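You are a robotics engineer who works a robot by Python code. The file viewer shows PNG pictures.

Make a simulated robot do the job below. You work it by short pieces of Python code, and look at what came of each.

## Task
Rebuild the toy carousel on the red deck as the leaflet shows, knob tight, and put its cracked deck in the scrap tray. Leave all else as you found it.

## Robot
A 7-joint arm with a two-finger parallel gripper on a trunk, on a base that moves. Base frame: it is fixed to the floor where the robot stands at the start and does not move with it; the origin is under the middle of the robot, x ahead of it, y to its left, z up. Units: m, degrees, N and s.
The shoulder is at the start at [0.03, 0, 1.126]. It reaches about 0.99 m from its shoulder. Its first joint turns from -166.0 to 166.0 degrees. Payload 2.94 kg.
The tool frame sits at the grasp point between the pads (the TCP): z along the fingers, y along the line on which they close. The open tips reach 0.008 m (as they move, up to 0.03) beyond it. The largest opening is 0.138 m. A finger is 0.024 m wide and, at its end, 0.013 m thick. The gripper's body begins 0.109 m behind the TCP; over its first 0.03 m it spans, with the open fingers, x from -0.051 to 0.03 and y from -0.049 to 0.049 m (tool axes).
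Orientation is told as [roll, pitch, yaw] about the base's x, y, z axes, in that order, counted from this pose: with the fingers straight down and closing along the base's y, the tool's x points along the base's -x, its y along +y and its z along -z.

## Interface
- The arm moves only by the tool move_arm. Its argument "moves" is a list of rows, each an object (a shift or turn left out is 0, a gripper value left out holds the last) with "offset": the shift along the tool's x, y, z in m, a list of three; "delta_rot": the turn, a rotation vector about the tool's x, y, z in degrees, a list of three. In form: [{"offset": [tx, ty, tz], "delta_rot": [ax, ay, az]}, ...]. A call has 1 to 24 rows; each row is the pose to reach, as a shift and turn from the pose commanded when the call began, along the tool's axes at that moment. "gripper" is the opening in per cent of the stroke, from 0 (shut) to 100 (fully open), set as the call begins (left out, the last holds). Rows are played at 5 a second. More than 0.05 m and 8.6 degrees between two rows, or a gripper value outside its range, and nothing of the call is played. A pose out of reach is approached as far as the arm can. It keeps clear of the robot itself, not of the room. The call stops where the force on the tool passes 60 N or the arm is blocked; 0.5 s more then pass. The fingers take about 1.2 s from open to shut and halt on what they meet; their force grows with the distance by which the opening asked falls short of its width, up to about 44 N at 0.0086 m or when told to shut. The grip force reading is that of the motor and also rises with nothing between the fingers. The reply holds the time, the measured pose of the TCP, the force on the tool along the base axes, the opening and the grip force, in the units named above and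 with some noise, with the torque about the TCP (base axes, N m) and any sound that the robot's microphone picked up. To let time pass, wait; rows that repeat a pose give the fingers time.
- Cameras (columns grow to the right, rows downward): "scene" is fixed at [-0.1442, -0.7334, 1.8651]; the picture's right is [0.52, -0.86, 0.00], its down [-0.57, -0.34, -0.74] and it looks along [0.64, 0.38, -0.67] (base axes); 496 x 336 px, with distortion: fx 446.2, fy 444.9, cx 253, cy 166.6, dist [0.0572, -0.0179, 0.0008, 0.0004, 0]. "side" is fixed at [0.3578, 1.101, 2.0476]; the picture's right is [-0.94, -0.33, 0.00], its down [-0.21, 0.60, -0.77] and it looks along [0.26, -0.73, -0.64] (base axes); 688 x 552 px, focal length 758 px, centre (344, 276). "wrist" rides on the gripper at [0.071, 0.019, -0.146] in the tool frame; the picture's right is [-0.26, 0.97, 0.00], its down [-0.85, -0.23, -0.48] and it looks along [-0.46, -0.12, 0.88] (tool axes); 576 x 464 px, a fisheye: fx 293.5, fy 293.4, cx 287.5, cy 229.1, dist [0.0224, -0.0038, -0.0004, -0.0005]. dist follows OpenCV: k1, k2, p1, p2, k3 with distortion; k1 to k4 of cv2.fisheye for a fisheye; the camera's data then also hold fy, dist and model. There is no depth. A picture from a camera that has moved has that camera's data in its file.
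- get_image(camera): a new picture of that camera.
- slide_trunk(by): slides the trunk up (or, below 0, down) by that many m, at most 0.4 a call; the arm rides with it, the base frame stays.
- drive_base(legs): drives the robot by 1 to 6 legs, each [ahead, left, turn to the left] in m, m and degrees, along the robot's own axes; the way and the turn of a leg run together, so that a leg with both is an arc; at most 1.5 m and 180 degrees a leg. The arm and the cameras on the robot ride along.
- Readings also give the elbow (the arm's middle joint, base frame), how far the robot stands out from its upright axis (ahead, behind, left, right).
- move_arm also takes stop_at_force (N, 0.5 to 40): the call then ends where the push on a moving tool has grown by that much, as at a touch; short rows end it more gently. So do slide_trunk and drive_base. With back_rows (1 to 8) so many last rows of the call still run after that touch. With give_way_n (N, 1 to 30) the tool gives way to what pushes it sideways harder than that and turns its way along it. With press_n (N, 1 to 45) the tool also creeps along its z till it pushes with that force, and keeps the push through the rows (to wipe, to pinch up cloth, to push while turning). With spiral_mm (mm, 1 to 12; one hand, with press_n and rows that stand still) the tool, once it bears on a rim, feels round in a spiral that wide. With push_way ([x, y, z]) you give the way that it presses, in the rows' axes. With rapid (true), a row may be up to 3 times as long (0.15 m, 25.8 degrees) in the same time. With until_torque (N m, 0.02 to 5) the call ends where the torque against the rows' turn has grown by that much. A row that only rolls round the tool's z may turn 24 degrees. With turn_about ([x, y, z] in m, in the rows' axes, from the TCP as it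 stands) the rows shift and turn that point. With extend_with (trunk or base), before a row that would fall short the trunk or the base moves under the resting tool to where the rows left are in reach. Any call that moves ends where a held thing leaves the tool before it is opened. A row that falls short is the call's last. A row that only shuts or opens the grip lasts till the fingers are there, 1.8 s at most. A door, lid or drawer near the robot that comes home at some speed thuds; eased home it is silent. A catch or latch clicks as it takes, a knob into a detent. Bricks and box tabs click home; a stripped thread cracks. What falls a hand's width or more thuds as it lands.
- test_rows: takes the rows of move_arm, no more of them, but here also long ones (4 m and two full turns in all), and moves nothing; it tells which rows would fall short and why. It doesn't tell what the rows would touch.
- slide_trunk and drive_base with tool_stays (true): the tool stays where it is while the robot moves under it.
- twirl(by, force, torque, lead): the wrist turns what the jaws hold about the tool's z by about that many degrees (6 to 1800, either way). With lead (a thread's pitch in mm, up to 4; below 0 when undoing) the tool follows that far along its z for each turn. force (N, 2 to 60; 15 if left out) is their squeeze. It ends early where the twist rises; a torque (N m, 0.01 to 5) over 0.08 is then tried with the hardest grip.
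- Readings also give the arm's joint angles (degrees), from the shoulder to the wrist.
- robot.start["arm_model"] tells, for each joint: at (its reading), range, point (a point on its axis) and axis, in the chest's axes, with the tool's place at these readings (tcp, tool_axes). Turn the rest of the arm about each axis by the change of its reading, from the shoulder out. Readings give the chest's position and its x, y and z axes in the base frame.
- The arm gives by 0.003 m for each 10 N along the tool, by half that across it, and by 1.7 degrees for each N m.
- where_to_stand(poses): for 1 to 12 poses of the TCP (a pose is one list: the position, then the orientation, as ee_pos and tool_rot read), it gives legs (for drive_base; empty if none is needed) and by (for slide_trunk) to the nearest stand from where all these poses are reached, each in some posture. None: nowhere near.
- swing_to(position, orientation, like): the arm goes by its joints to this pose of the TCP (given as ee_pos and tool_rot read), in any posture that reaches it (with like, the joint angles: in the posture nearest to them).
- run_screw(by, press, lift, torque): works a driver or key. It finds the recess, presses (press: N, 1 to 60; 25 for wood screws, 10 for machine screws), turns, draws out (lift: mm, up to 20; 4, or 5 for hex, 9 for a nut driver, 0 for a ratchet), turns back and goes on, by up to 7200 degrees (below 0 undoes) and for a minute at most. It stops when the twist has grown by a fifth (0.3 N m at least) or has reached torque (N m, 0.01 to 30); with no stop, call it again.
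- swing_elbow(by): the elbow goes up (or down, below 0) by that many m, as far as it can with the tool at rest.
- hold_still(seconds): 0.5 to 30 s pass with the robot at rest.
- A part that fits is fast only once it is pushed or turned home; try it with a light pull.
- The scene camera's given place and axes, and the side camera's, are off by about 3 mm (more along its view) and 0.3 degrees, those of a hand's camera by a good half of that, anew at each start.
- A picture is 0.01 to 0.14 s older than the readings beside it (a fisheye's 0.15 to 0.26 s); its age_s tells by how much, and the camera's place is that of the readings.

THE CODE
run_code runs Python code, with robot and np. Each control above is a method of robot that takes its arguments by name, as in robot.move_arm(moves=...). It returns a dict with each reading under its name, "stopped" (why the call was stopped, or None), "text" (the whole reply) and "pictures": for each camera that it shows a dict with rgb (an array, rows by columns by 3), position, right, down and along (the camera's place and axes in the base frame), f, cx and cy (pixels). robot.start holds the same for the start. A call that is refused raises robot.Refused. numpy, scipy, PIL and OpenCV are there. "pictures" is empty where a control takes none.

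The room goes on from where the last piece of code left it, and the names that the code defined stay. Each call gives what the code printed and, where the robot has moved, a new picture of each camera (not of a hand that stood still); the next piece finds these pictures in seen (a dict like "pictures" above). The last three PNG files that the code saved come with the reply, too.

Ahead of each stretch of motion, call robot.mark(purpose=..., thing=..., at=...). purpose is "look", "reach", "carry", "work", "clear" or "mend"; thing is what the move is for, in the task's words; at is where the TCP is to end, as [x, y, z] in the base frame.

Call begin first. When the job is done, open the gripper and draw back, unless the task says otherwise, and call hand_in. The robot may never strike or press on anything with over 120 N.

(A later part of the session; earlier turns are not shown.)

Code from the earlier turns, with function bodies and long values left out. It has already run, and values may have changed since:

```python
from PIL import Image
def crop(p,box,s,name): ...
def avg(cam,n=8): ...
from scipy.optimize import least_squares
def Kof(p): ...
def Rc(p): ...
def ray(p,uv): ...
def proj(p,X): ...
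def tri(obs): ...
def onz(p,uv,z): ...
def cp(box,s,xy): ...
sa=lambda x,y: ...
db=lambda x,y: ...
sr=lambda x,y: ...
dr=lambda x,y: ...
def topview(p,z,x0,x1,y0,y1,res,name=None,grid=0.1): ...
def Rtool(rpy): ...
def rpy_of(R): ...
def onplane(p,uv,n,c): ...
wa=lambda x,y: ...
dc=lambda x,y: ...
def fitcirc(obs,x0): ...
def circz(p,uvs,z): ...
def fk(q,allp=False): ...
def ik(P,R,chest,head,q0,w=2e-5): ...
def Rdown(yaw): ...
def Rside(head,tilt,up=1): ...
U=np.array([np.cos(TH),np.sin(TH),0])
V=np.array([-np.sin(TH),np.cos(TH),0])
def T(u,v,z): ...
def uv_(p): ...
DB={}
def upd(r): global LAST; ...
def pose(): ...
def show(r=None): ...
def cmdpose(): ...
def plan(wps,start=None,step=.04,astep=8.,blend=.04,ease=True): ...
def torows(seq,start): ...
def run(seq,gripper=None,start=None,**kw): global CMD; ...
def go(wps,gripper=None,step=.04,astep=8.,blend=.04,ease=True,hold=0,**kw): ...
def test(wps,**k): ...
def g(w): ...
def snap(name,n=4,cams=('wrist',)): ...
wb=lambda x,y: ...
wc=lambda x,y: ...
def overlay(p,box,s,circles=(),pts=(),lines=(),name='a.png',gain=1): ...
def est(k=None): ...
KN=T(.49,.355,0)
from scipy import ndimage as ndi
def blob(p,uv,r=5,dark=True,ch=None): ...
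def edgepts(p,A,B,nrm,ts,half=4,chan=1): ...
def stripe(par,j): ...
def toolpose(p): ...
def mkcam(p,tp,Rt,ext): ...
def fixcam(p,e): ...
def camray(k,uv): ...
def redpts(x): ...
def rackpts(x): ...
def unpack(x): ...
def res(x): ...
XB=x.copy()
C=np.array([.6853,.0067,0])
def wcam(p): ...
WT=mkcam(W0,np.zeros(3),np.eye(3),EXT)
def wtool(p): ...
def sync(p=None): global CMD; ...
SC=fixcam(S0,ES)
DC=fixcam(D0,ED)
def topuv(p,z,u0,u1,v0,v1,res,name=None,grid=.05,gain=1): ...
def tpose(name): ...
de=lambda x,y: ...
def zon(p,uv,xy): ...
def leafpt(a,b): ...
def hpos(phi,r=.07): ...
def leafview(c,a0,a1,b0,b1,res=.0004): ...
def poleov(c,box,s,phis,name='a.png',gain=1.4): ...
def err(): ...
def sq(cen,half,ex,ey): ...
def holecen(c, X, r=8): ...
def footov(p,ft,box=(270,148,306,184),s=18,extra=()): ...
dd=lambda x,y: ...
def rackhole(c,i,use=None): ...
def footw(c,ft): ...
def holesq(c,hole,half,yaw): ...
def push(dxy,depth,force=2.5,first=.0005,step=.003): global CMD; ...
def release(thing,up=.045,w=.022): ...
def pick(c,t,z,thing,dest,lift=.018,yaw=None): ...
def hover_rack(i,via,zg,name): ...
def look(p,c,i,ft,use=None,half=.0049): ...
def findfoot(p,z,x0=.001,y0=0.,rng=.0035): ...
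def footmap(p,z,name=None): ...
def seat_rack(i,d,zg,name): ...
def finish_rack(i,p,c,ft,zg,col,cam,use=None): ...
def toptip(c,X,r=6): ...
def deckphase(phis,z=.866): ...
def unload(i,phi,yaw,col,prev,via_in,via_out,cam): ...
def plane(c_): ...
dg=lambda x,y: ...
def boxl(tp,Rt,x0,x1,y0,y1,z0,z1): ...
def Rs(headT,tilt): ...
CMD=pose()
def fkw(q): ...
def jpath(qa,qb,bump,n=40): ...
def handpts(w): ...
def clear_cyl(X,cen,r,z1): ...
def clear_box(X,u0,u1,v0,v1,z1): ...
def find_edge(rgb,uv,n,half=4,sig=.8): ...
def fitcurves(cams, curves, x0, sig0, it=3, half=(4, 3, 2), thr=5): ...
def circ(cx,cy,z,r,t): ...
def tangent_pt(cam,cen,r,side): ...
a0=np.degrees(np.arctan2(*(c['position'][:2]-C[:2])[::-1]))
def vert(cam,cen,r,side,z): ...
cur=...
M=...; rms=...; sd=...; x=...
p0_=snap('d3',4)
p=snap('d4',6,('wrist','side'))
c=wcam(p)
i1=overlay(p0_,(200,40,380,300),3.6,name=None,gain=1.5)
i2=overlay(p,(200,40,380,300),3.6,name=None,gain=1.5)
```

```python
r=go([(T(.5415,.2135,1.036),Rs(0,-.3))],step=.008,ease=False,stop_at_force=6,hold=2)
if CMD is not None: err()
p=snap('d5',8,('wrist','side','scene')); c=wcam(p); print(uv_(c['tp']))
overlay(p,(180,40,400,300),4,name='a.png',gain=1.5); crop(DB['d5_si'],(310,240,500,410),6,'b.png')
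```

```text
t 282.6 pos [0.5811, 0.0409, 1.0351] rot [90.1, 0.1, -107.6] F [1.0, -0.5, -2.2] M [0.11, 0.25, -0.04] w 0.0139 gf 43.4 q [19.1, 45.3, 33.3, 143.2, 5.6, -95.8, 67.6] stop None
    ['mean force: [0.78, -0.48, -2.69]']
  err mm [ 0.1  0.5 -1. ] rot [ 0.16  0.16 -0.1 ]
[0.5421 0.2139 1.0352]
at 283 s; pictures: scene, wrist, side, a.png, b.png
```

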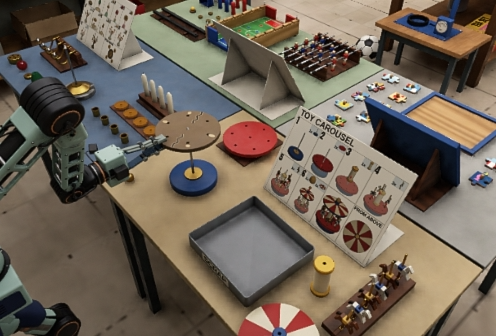

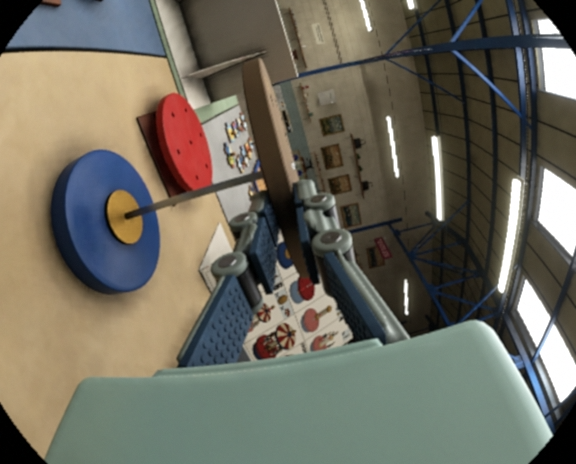

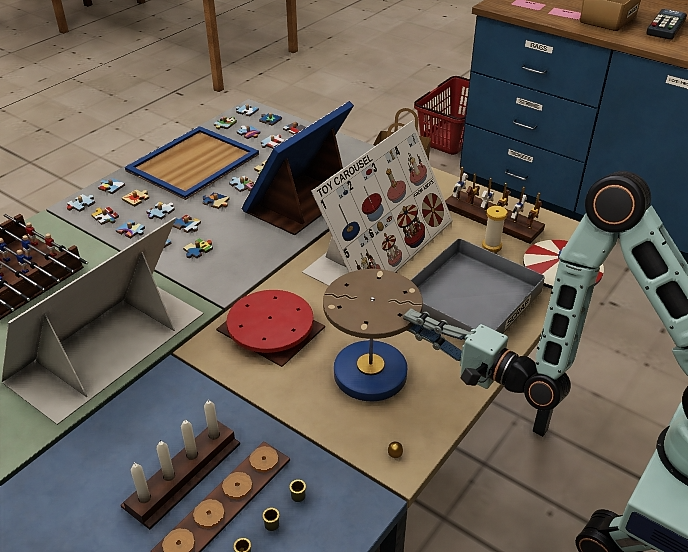

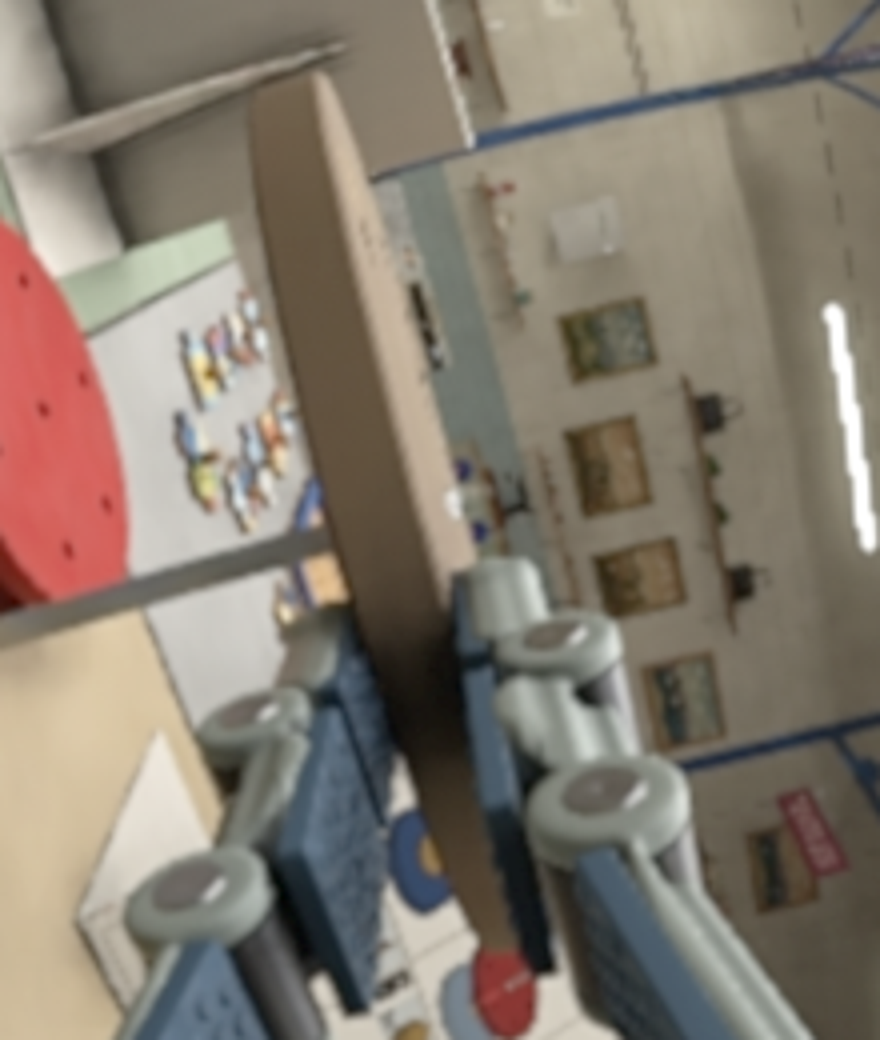

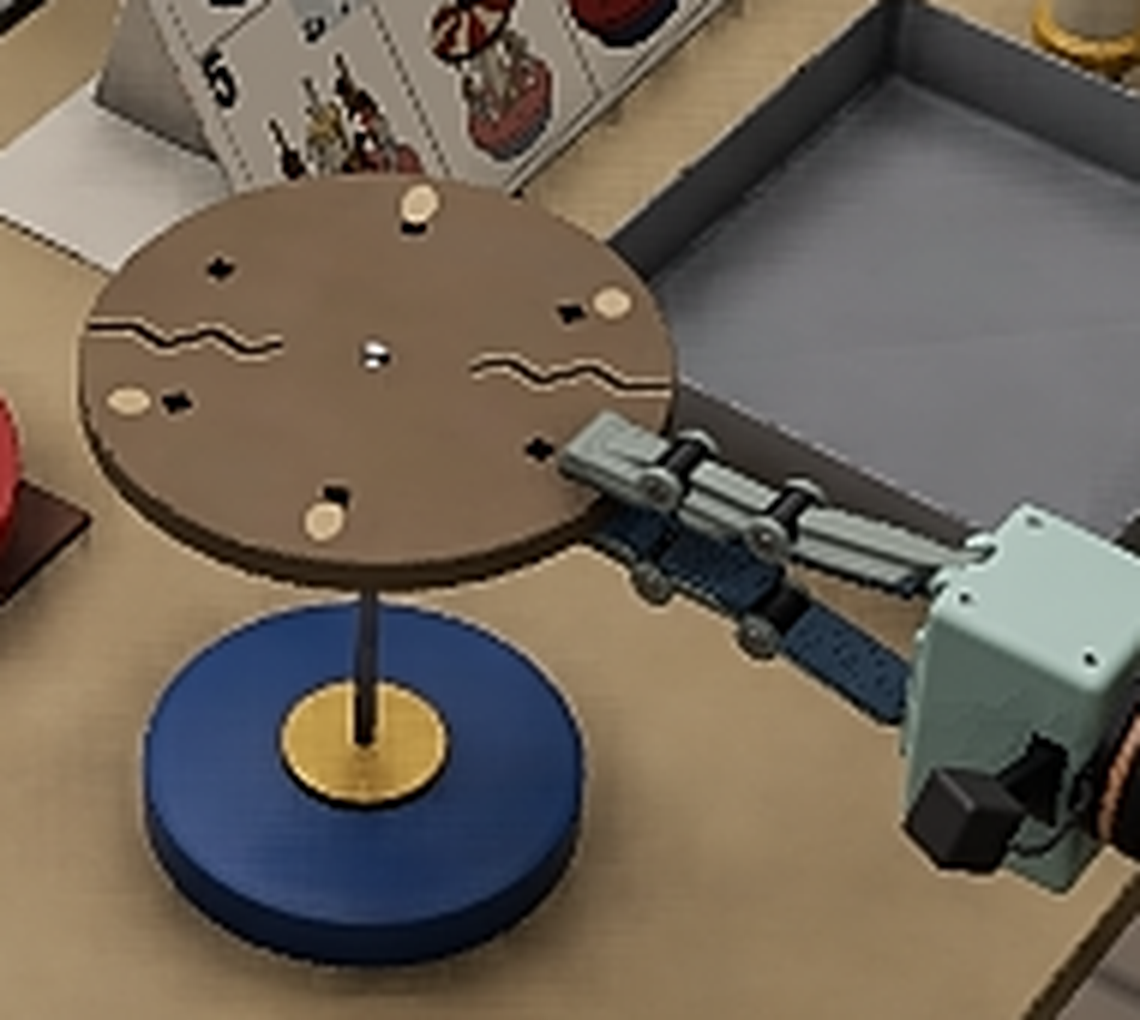

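```python
for a,b in[((400,291),(253,196)),((488,337),(189,233)),((544,277),(246,299)),((461,239),(314,248))]:
    X,e=tri([(DC,a),(SC,b)]); print(uv_(X).round(4),e)
ZW=.872
ims=[topuv(wcam(DB[k]),ZW,.44,.77,-.31,.04,.0006,grid=.05) for k in('k1_wr','l1_wr')]
Image.fromarray(np.hstack(ims)).save('a.png')
def handdense(w):
    pts=[]
    for sy in(-1,1):
        prof=[(w/2+.013,.028),(w/2+.021,-.005),(w/2+.021,-.046),(.047,-.109)]
        for (y0,z0),(y1,z1) in zip(prof[:-1],prof[1:]):
            for t in np.linspace(0,1,10):
                for xx in(-.014,0,.014): pts.append([xx,sy*(y0+(y1-y0)*t),z0+(z1-z0)*t])
        for xx in np.linspace(-.031,.031,7):
            for zz in np.linspace(-.109,-.165,7): pts.append([xx,.049*sy,zz])
    return np.r_[np.array(pts),handpts(w)]
TR=dict(u0=.476,u1=.728,v0=-.270,v1=-.002)
def wallclear(X):
    a=X@U;b=X@V; m=np.stack([TR['u0']-a,a-TR['u1'],TR['v0']-b,b-TR['v1']]); ins=(m<0).all(0)
    dh=np.where(ins,-m.max(0),np.hypot(np.clip(m[:2].max(0),0,None),np.clip(m[2:].max(0),0,None)))
    return np.hypot(np.clip(dh-.003,0,None),np.clip(X[:,2]-ZW,0,None)).min()
HT=-47; hv=T(np.cos(np.radians(HT)),np.sin(np.radians(HT)),0); DCEN=T(.613,-.155,0); FL=.8205
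Fp=DCEN+.1*hv+[0,0,FL]
def deckpose(th): R_=Rs(HT,th); return Fp-.2115*R_[:,2]+.007*R_[:,1],R_
def rimpose(thd,tht,w,back=0):
    # rim's lower edge on the lower pad, 17 mm from the tip
    rim=Fp-.2*Rs(HT,thd)[:,2]; R_=Rs(HT,tht); return rim-.0125*R_[:,2]+w/2*R_[:,1]-back*hv,R_
for th in(18,20,22,25):
    P_,R_=deckpose(th); print(th,uv_(P_).round(3),round(wallclear(P_+handdense(.014)@R_.T),4))
for thd,tht,back in[(22,22,0),(18,28,0),(14,34,0),(10,40,0),(6.8,45,0),(6.8,45,.022),(6.8,50,.022)]:
    P_,R_=rimpose(thd,tht,.045,back); X=P_+handdense(.045)@R_.T; print(thd,tht,uv_(P_).round(3),round(wallclear(X),4),round(X[:,2].min()-FL,4))
```

```text
[ 0.7236 -0.0111  0.8652] [0.5, 0.5]
[ 0.4851 -0.0015  0.8637] [2.7, 2.7]
[ 0.4744 -0.269   0.8615] [0.3, 0.3]
[ 0.7136 -0.2758  0.8675] [2.5, 2.5]
18 [ 0.545 -0.083  0.893] 0.0087
20 [ 0.547 -0.085  0.899] 0.0186
22 [ 0.549 -0.087  0.906] 0.0284
25 [ 0.552 -0.09   0.916] 0.043
22 22 [ 0.553 -0.09   0.921] 0.0335 0.0571
18 28 [ 0.551 -0.089  0.908] 0.0273 0.043
14 34 [ 0.55  -0.088  0.895] 0.0214 0.0289
10 40 [ 0.55  -0.088  0.881] 0.0166 0.0148
6.8 45 [ 0.551 -0.088  0.869] 0.0137 0.0035
6.8 45 [ 0.536 -0.072  0.869] 0.0032 0.0035
6.8 50 [ 0.537 -0.074  0.868] 0.006 0.0035
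at 283 s; pictures: a.png
```

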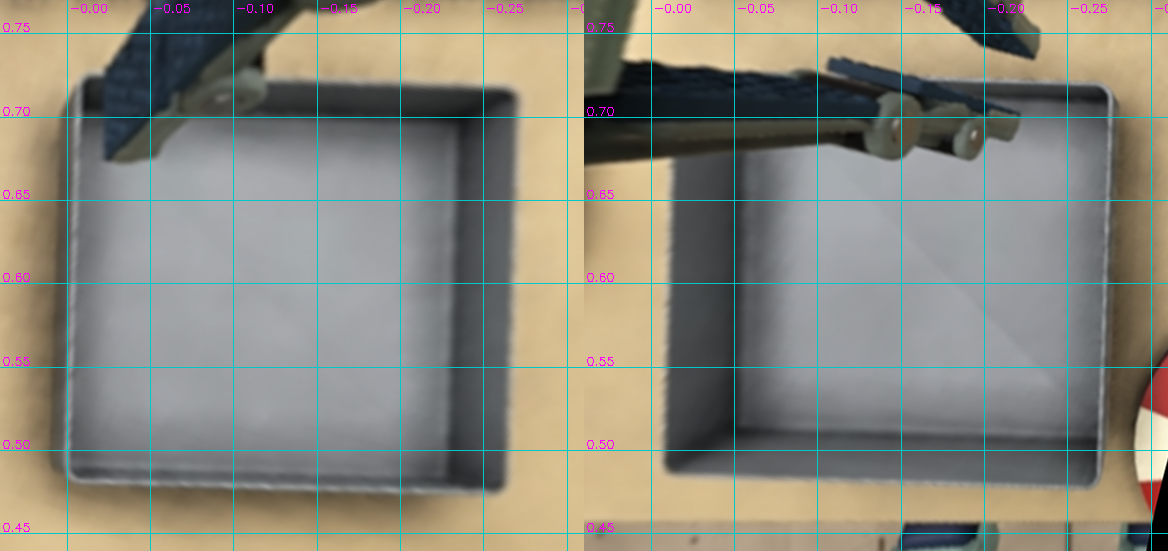

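```python
ZW=.866; TR=dict(u0=.484,u1=.72,v0=-.272,v1=-.004)
HT=-50; hv=T(np.cos(np.radians(HT)),np.sin(np.radians(HT)),0); DCEN=T(.608,-.160,0); Fp=DCEN+.1*hv+[0,0,FL]
for th in(18,20):
    P_,R_=deckpose(th); print(th,uv_(P_).round(3),round(wallclear(P_+handdense(.014)@R_.T),4))
for thd,tht,back in[(10,40,0),(6.8,45,0),(6.8,47,.022)]:
    P_,R_=rimpose(thd,tht,.045,back); X=P_+handdense(.045)@R_.T; print(thd,tht,uv_(P_).round(3),round(wallclear(X),4),round(X[:,2].min()-FL,4))
Pd,Rd=deckpose(19)
wp=[(T(.5415,.2135,1.075),Rs(0,-.3)),(T(.545,.08,1.075),Rs(-22,2)),(Pd+[0,0,.085],Rs(HT,17)),(Pd+[0,0,.016],Rd)]
seq=plan(wp,CMD,step=.03,astep=6,blend=.02); print(len(seq))
rim=np.array([[.1*np.cos(a),y,.1115+.1*np.sin(a)] for a in np.linspace(0,6.28,60) for y in(-.007,.007)])
for P_,R_ in seq[:9]:
    X=P_+rim@R_.T; cen=P_+R_@[0,-.007,.1115]; print(uv_(cen).round(4),end=' | ')
print(); print(min(wallclear(P_+rim@R_.T) for P_,R_ in seq))
print(robot.test_rows(moves=torows(seq[::2],CMD))['text'])
```

```text
18 [ 0.544 -0.084  0.893] 0.0146
20 [ 0.546 -0.086  0.899] 0.0241
10 40 [ 0.549 -0.089  0.881] 0.0149 0.0148
6.8 45 [ 0.549 -0.09   0.869] 0.0117 0.0035
6.8 47 [ 0.536 -0.074  0.869] 0.0012 0.0035
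16
[0.653  0.2135 1.0427] | [0.6531 0.2068 1.0669] | [0.6533 0.1691 1.0675] | [0.6527 0.1311 1.0665] | [0.6514 0.0934 1.0655] | [0.6493 0.0558 1.0645] | [0.6461 0.0205 1.0538] | [ 0.642  -0.0115  1.0352] | [ 0.6373 -0.043   1.0166] | 
0.004593121580742712
every row is in reach
at 283 s; pictures: scene, wrist, side
```

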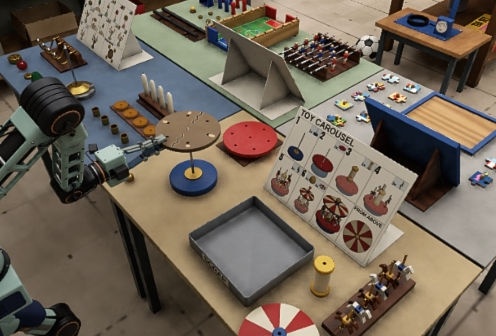

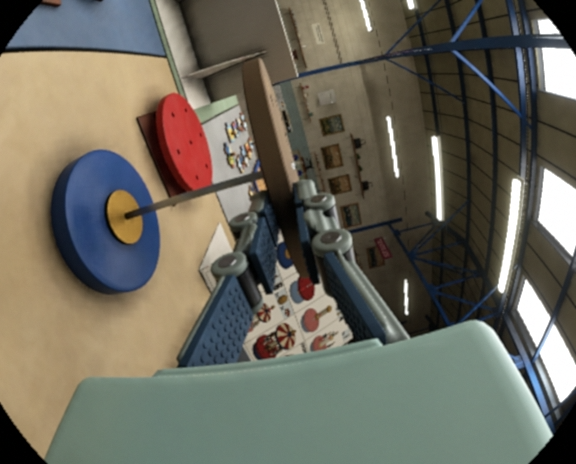

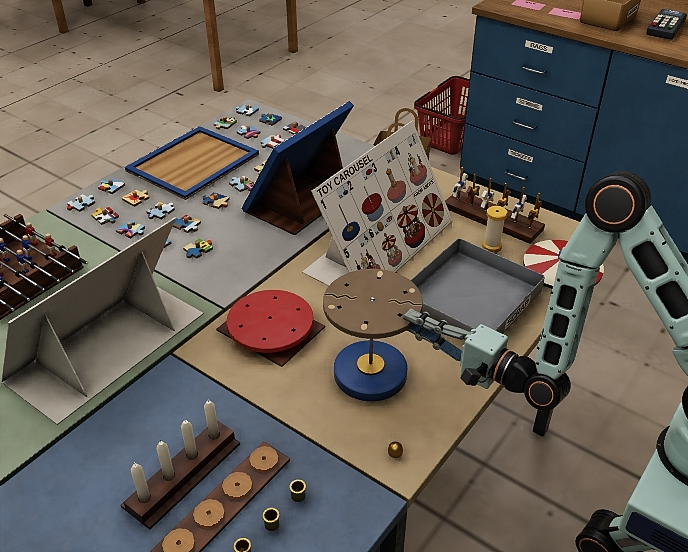

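```python
DCEN=T(.608,-.160,0)-.004*hv; Fp=DCEN+.1*hv+[0,0,FL]; Pd,Rd=deckpose(19)
up=[(T(.5415,.2135,z),Rs(0,-.3)) for z in(1.042,1.051,1.063)]
wp=[(T(.5415,.2135,1.08),Rs(0,-.3)),(T(.545,.08,1.08),Rs(-22,2)),(Pd+[0,0,.095],Rs(HT,17)),(Pd+[0,0,.055],Rd)]
seq=up+plan(wp,up[-1],step=.03,astep=6,blend=.015)
run(seq); show(); err()
r=go([(Pd-[0,0,.008],Rd)],step=.005,ease=False,stop_at_force=2.2)
p=snap('d6',4,('wrist','side','scene')); print(uv_(toolpose(p)[0]),uv_(Pd))
crop(DB['d6_si'],(380,220,580,400),5.5,'b.png'); crop(DB['d6_sc'],(150,160,330,320),6,'a.png')
```

```text
t 287.1 pos [0.4947, -0.2398, 0.9502] rot [71.0, 0.2, -157.5] F [-0.7, -0.3, -3.0] M [0.26, 0.13, 0.04] w 0.0139 gf 44.1 q [32.4, 46.7, 30.6, 125.4, 44.6, -76.8, 65.1] stop None
  err mm [ 1.7  1.4 -0.2] rot [ 0.08 -0.18 -0.  ]
t 290.3 pos [0.4935, -0.2423, 0.8954] rot [71.2, 0.2, -157.4] F [1.2, -0.1, -1.9] M [0.03, 0.0, 0.01] w 0.0139 gf 43.7 q [30.1, 55.5, 26.9, 122.4, 40.2, -80.9, 69.2] stop stopped in row 13: the force on the tool changed by as much as was asked; the commanded pose now lies on the row's line, as far along as the tool got
    ["stopped in row 13: the force on the tool changed by as much as was asked; the commanded pose now lies on the row's line, as far along as the tool got"]
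[ 0.5439 -0.0822  0.8961] [ 0.5426 -0.0821  0.896 ]
at 290 s; pictures: scene, wrist, side, b.png, a.png
```

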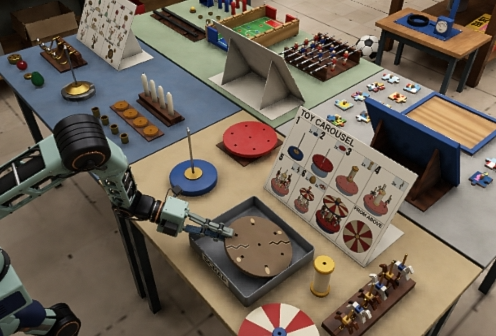

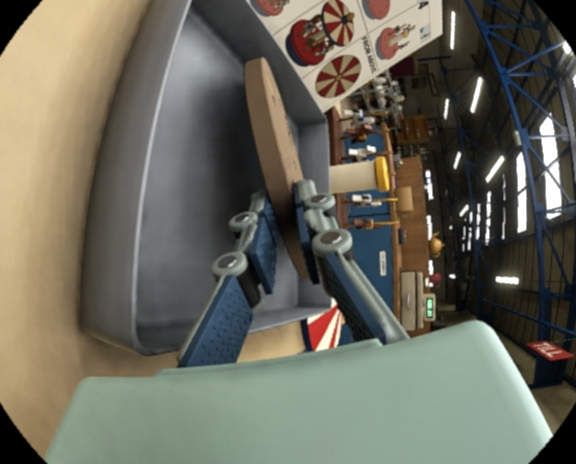

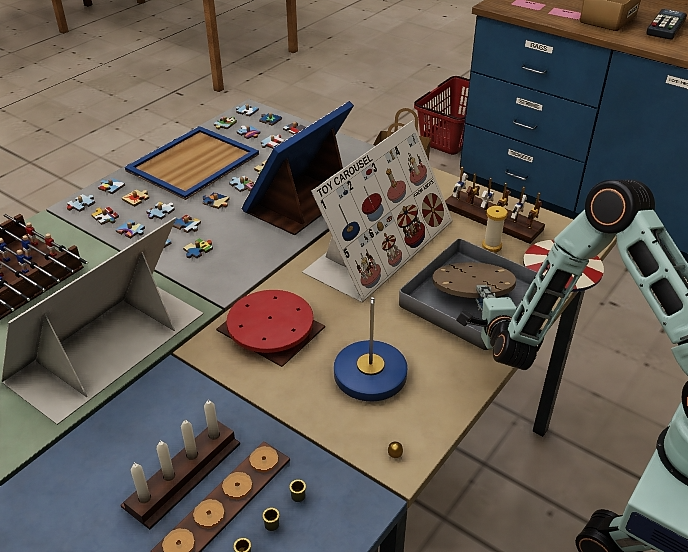

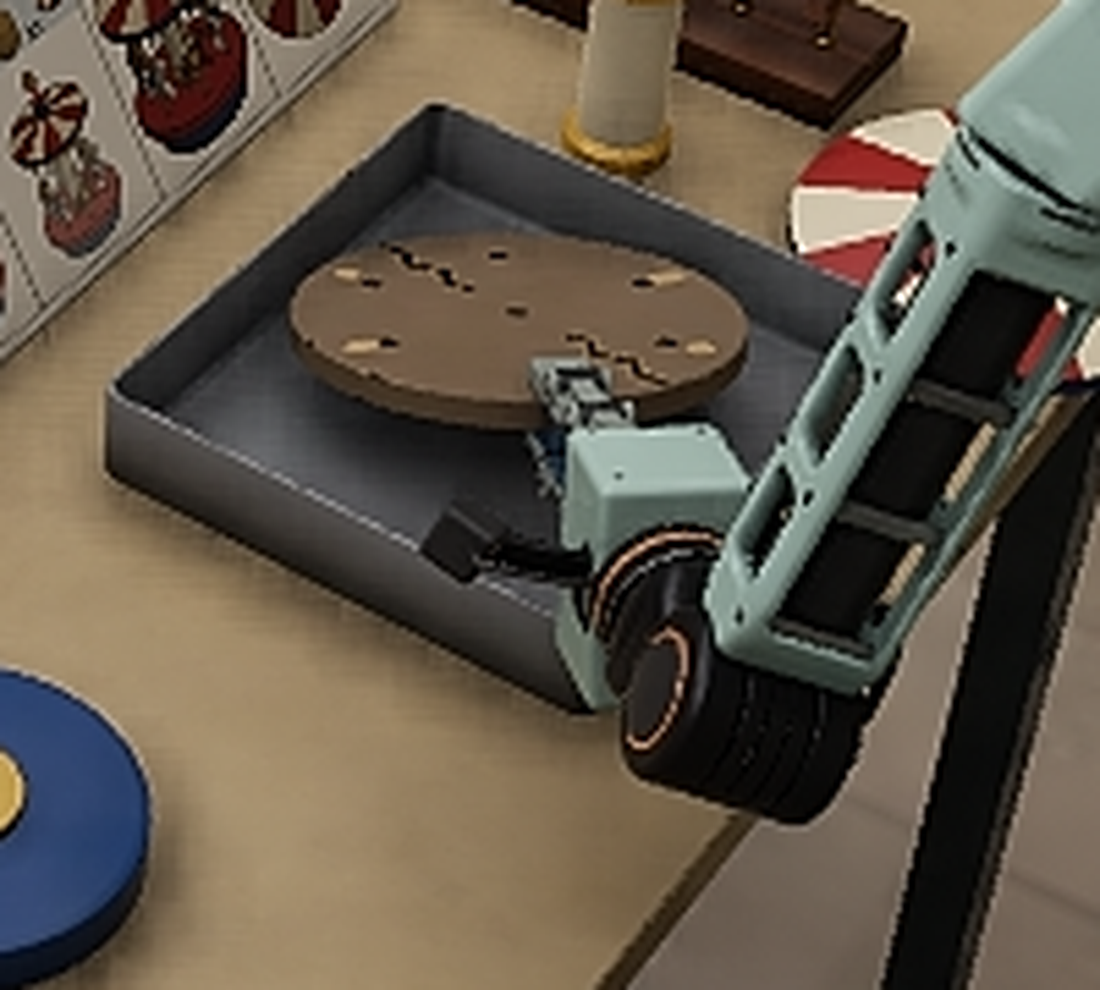

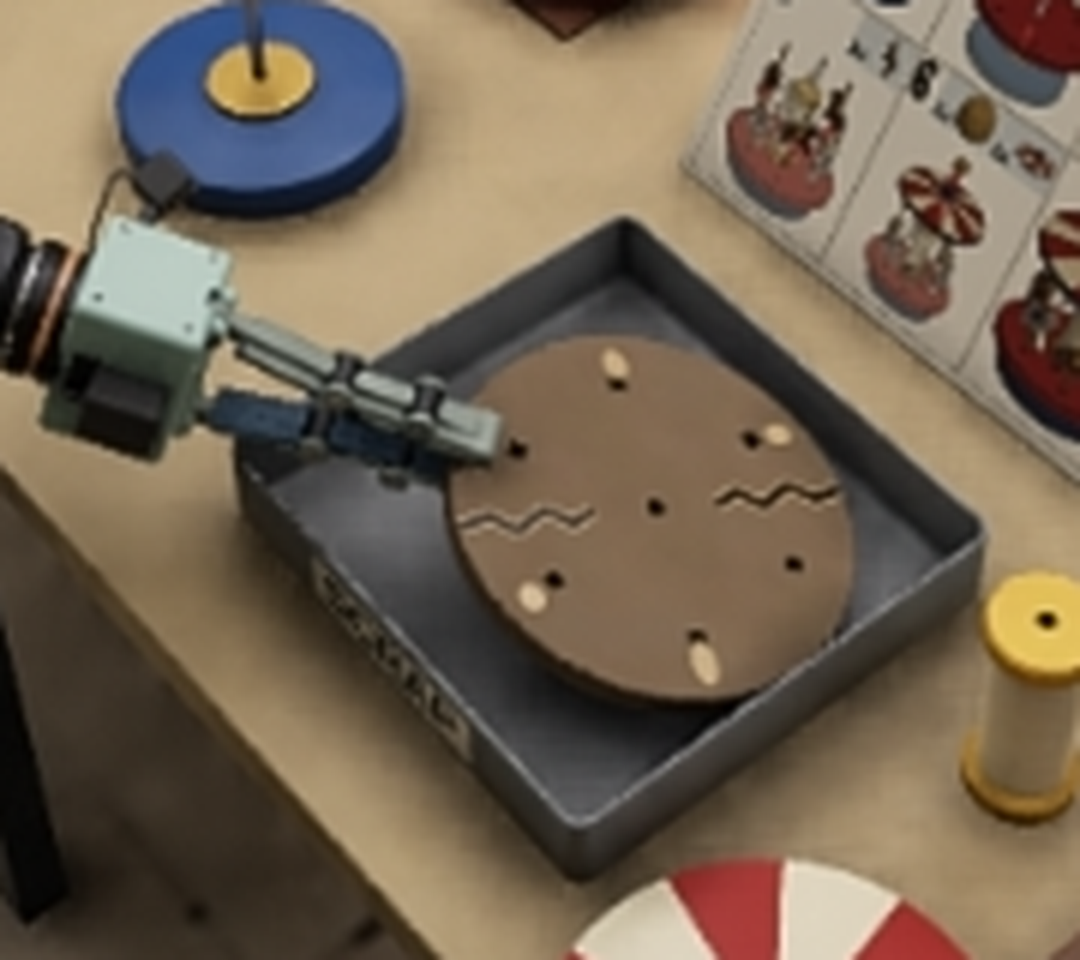

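```python
CMD=(Pd+[0,0,0.0],Rd)
wp=[rimpose(14.6,22,.045),rimpose(13,31,.045),rimpose(10,41,.045),rimpose(7.2,50,.045),rimpose(7.0,54,.045,.022)]
for P_,R_ in wp:
    X=P_+handdense(.045)@R_.T; print(uv_(P_).round(3),round(wallclear(X),4),round(X[:,2].min()-FL,4))
t_=robot.test_rows(moves=torows(wp,CMD))['text']; print(t_)
if t_.startswith('every') and min(wallclear(P_+handdense(.045)@R_.T) for P_,R_ in wp)>.004:
    robot.mark(purpose='clear',thing='cracked deck',at=list(wp[-1][0]))
    r=go(wp,gripper=g(.045),step=.006,astep=4,blend=.003,ease=False,stop_at_force=5,hold=1)
    p=snap('d7',4,('wrist','side','scene'))
    crop(DB['d7_si'],(380,200,580,380),5.5,'b.png'); crop(DB['d7_sc'],(150,160,330,320),6,'a.png')
```

```text
[ 0.543 -0.083  0.896] 0.0102 0.0326
[ 0.545 -0.085  0.891] 0.0137 0.0259
[ 0.547 -0.087  0.88 ] 0.0136 0.0147
[ 0.548 -0.089  0.87 ] 0.0139 0.0048
[ 0.535 -0.073  0.868] 0.0037 0.0042
every row is in reach
at 290 s; pictures: scene, wrist, side
```

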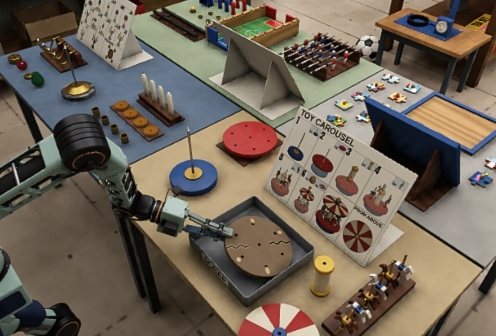

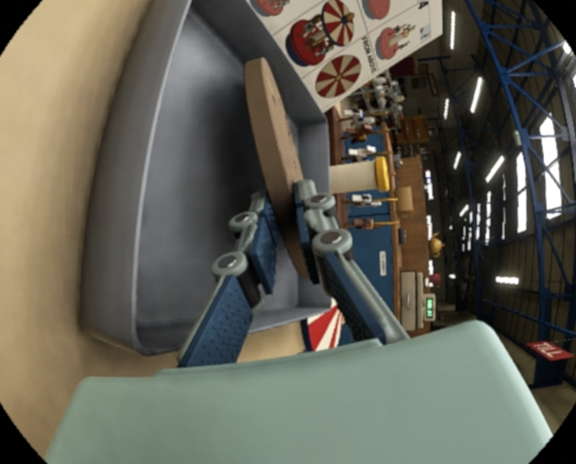

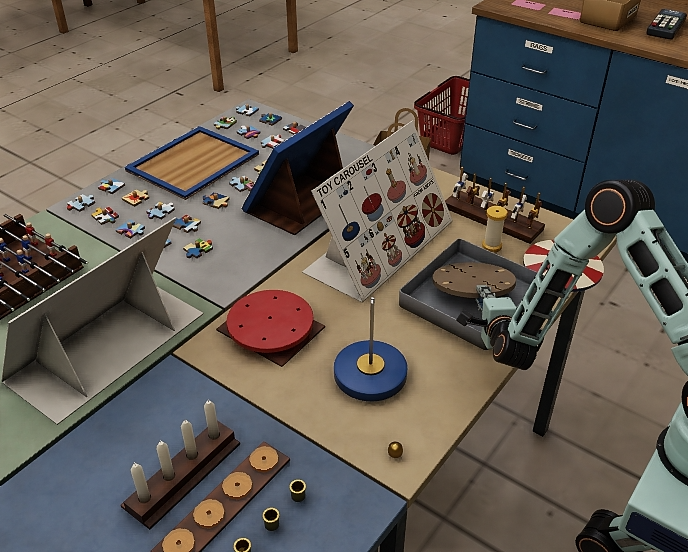

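```python
wp[-1]=rimpose(7.0,55,.045,.018)
P_,R_=wp[-1]; print(wallclear(P_+handdense(.045)@R_.T))
robot.mark(purpose='clear',thing='cracked deck',at=list(wp[-1][0]))
r=go(wp,gripper=g(.046),step=.006,astep=4,blend=.003,ease=False,stop_at_force=5,hold=1)
p=snap('d7',4,('wrist','side','scene'))
crop(DB['d7_si'],(380,200,580,380),5.5,'b.png'); crop(DB['d7_sc'],(150,160,330,320),6,'a.png')
```

```text
0.0063205726194181565
t 293.8 pos [0.489, -0.2342, 0.8676] rot [34.9, -0.1, -157.6] F [0.3, -0.3, 0.3] M [-0.03, -0.03, 0.02] w 0.0457 gf 0.1 q [40.5, 44.2, 32.8, 113.2, 78.7, -38.6, 30.2] stop None
at 294 s; pictures: scene, wrist, side, b.png, a.png
```

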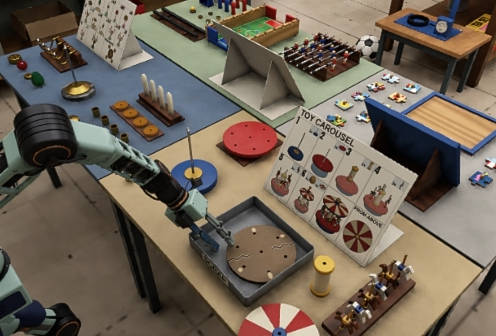

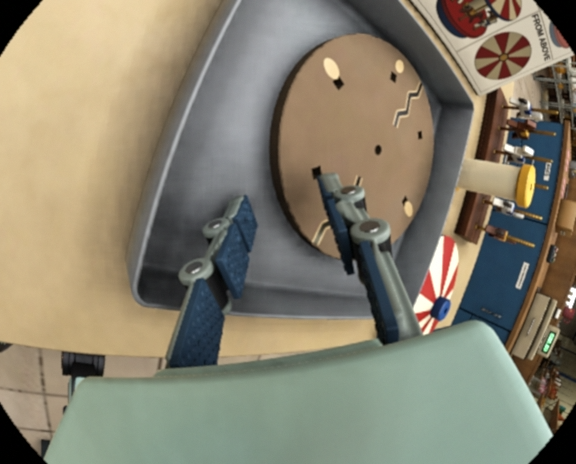

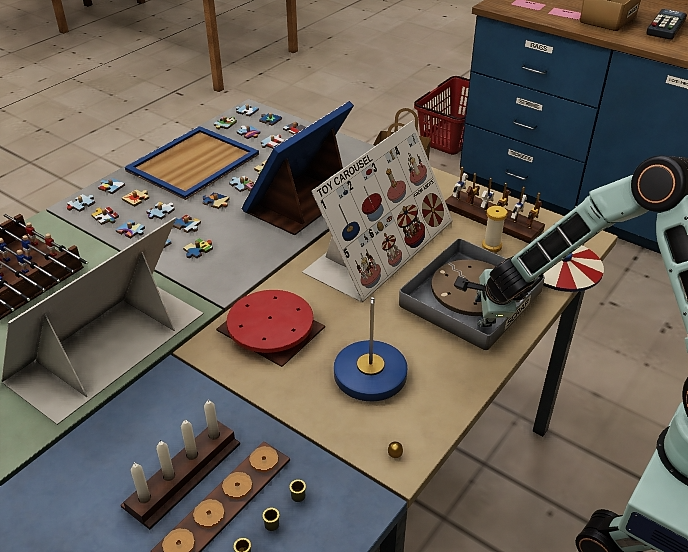

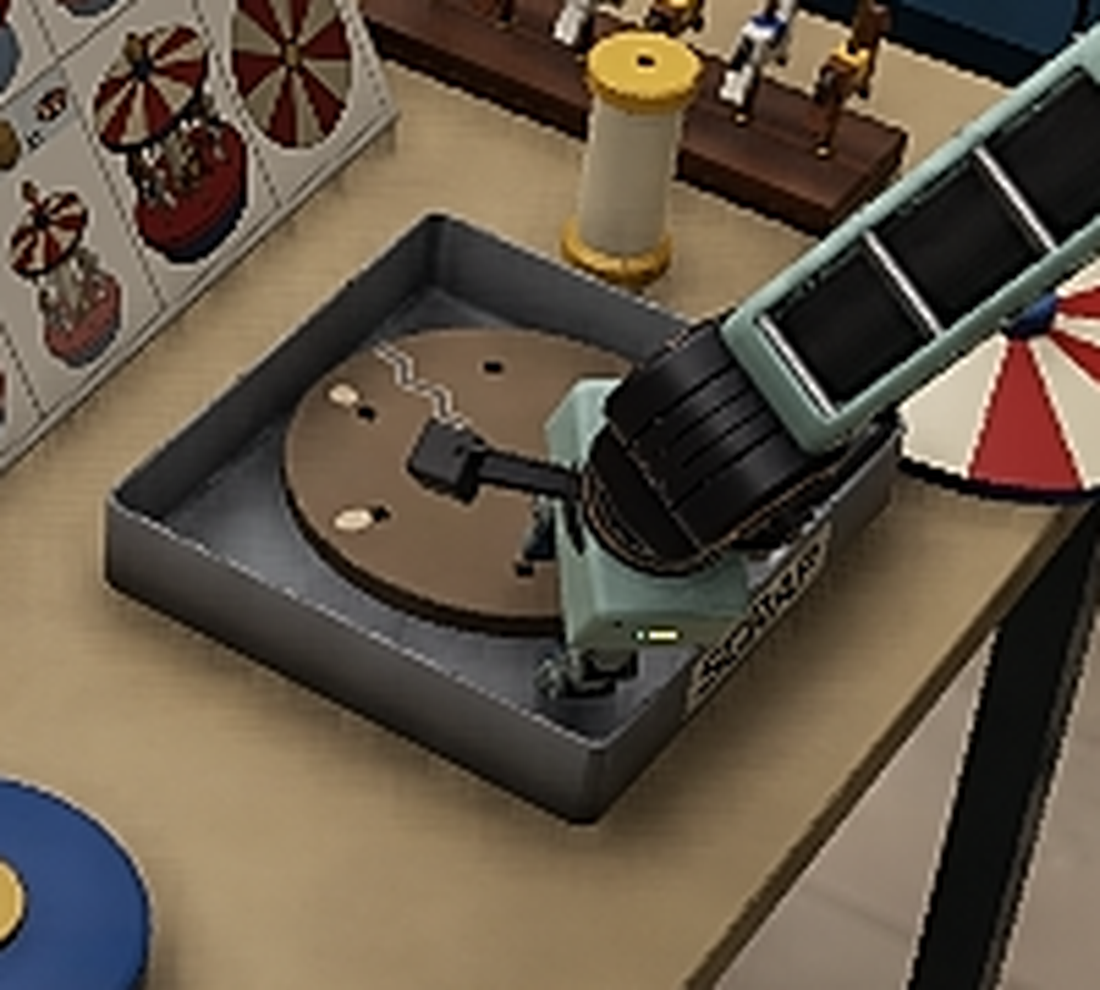

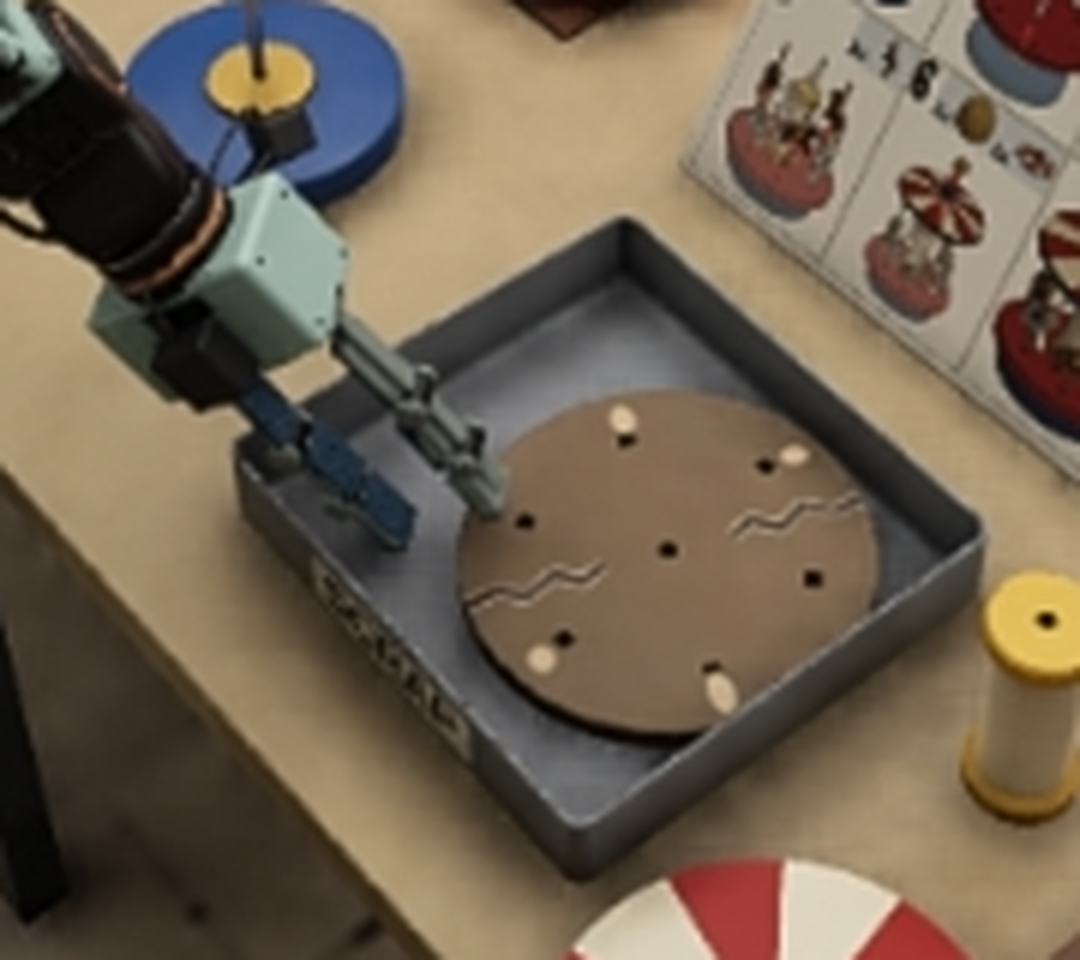

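```python
RC=np.array([XB[18],XB[19],0]); print(uv_(RC)); HR=-27.5; hr=T(np.cos(np.radians(HR)),np.sin(np.radians(HR)),0)
P0,R0_=CMD
wp=[(P0-.055*R0_[:,2]+[0,0,.025],None),(T(.51,.08,.975),Rs(-42,38)),(T(.565,.315,.965),Rs(-31,24)),(T(.68,.355,.925),Rs(HR,17)),(RC-.16*hr+[0,0,.865],Rs(HR,11))]
seq=plan(wp,CMD,step=.035,astep=6,blend=.03); HD_=handdense(.046)
for P_,R_ in seq:
    X=P_+HD_@R_.T; print(uv_(P_).round(3),'spindle %.3f base %.3f tray %.3f knob %.3f red %.3f table %.3f'%(clear_cyl(X,C,.004,1.045),clear_cyl(X,C,.08,.856),wallclear(X),clear_cyl(X,KN,.015,.855),clear_cyl(X,RC,.1,.854),clear_box(X,.405,1.2,-1,1,.819)))
print(robot.test_rows(moves=torows(seq[::2]+[(RC-.11*hr+[0,0,.852],Rs(HR,8)),(RC-.11*hr+[0,0,1.08],Rs(HR,0)),(T(.5415,.2135,1.07),Rs(0,0))],CMD))['text'])
i1=overlay(DB['d4_wr'],(215,60,275,150),10,name=None,gain=1.8); i2=overlay(DB['d5_wr'],(125,85,225,205),7.5,name=None,gain=1.8)
Image.fromarray(np.hstack([i1,i2])).save('a.png')
```

```text
[0.9213 0.2344 0.    ]
[ 0.534 -0.071  0.882] spindle 0.182 base 0.171 tray 0.008 knob 0.319 red 0.336 table 0.019
[ 0.526 -0.062  0.91 ] spindle 0.179 base 0.191 tray 0.016 knob 0.323 red 0.351 table 0.047
[ 0.518 -0.046  0.938] spindle 0.175 base 0.195 tray 0.031 knob 0.321 red 0.365 table 0.075
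[ 0.515 -0.014  0.949] spindle 0.157 base 0.175 tray 0.038 knob 0.294 red 0.366 table 0.085
[0.513 0.019 0.958] spindle 0.142 base 0.154 tray 0.049 knob 0.267 red 0.354 table 0.094
[0.512 0.051 0.967] spindle 0.134 base 0.136 tray 0.071 knob 0.242 red 0.343 table 0.102
[0.512 0.084 0.974] spindle 0.136 base 0.120 tray 0.097 knob 0.218 red 0.331 table 0.109
[0.519 0.117 0.973] spindle 0.137 base 0.100 tray 0.123 knob 0.193 red 0.313 table 0.109
[0.526 0.15  0.972] spindle 0.110 base 0.084 tray 0.151 knob 0.169 red 0.297 table 0.107
[0.534 0.183 0.971] spindle 0.083 base 0.074 tray 0.180 knob 0.148 red 0.283 table 0.106
[0.542 0.216 0.969] spindle 0.064 base 0.070 tray 0.210 knob 0.126 red 0.272 table 0.105
[0.549 0.249 0.968] spindle 0.061 base 0.069 tray 0.241 knob 0.106 red 0.263 table 0.104
[0.557 0.282 0.966] spindle 0.072 base 0.071 tray 0.272 knob 0.092 red 0.258 table 0.103
[0.569 0.313 0.964] spindle 0.084 base 0.073 tray 0.301 knob 0.085 red 0.252 table 0.100
[0.598 0.326 0.954] spindle 0.082 base 0.061 tray 0.312 knob 0.083 red 0.225 table 0.091
[0.628 0.337 0.943] spindle 0.089 base 0.051 tray 0.321 knob 0.080 red 0.197 table 0.081
[0.658 0.347 0.933] spindle 0.106 base 0.049 tray 0.330 knob 0.076 red 0.171 table 0.071
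[0.689 0.35  0.92 ] spindle 0.121 base 0.051 tray 0.331 knob 0.075 red 0.142 table 0.058
[0.716 0.338 0.903] spindle 0.123 base 0.048 tray 0.317 knob 0.069 red 0.109 table 0.042
[0.743 0.326 0.887] spindle 0.124 base 0.048 tray 0.306 knob 0.061 red 0.077 table 0.026
[0.767 0.314 0.872] spindle 0.116 base 0.048 tray 0.297 knob 0.037 red 0.049 table 0.011
[0.779 0.308 0.865] spindle 0.113 base 0.043 tray 0.294 knob 0.030 red 0.035 table 0.004
every row is in reach
at 294 s; pictures: scene, wrist, side, a.png
```

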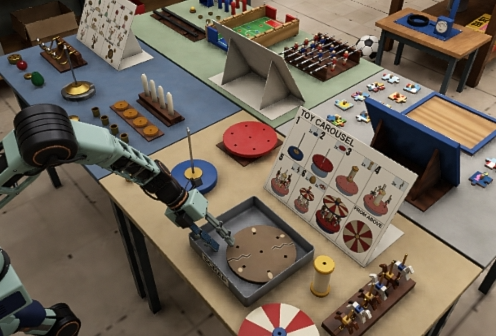

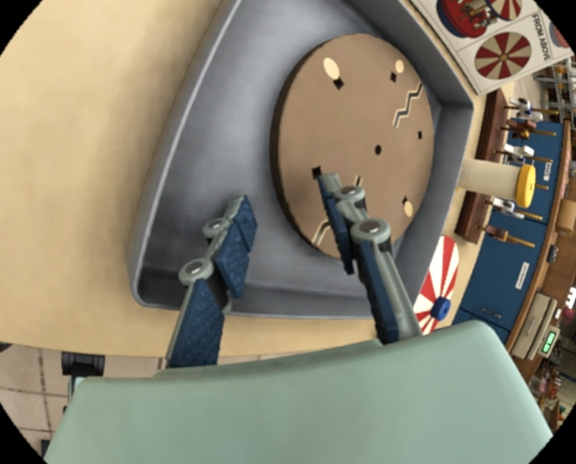

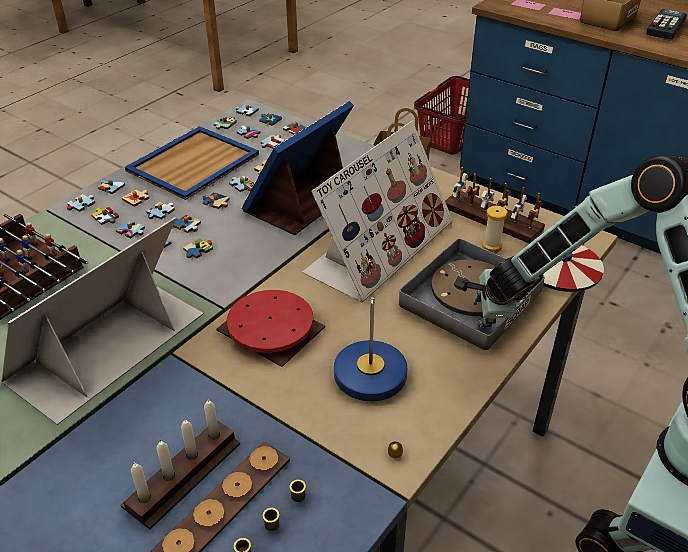

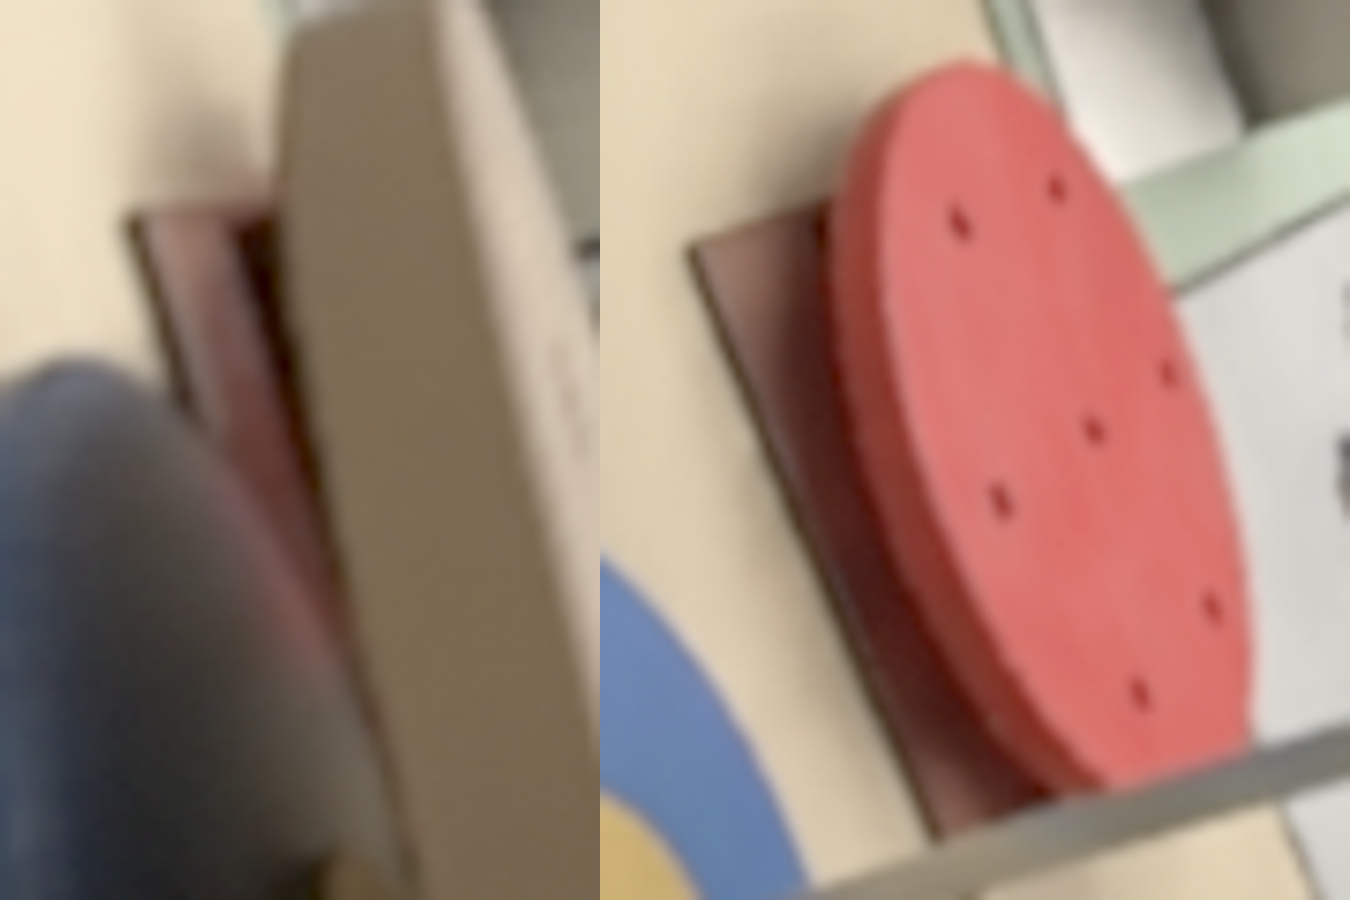

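```python
robot.mark(purpose='reach',thing='red deck',at=list(RC-.11*hr+[0,0,.852]))
wp[-1]=(RC-.155*hr+[0,0,.868],Rs(HR,11))
seq=plan(wp,CMD,step=.035,astep=6,blend=.03)
run(seq+[seq[-1]],gripper=g(.030)); show(); err()
p=snap('e1',8,('wrist','side','scene')); c=wcam(p)
overlay(c,(190,30,400,300),4.5,[(RC[0],RC[1],.853,.1,120),(RC[0],RC[1],.839,.1,120)],gain=1.7);
crop(DB['e1_si'],(220,270,440,460),5,'b.png')
```

```text
t 298.6 pos [0.8371, 0.0562, 0.8673] rot [78.9, -0.1, -135.2] F [-0.9, -0.2, 0.4] M [-0.01, 0.0, 0.03] w 0.0297 gf 0.0 q [-13.8, 81.3, 25.4, 61.4, 49.6, -71.0, 44.2] stop None
  err mm [-2.2 -0.5 -1.2] rot [ 0.    0.14 -0.2 ]
at 299 s; pictures: scene, wrist, side, a.png, b.png
```

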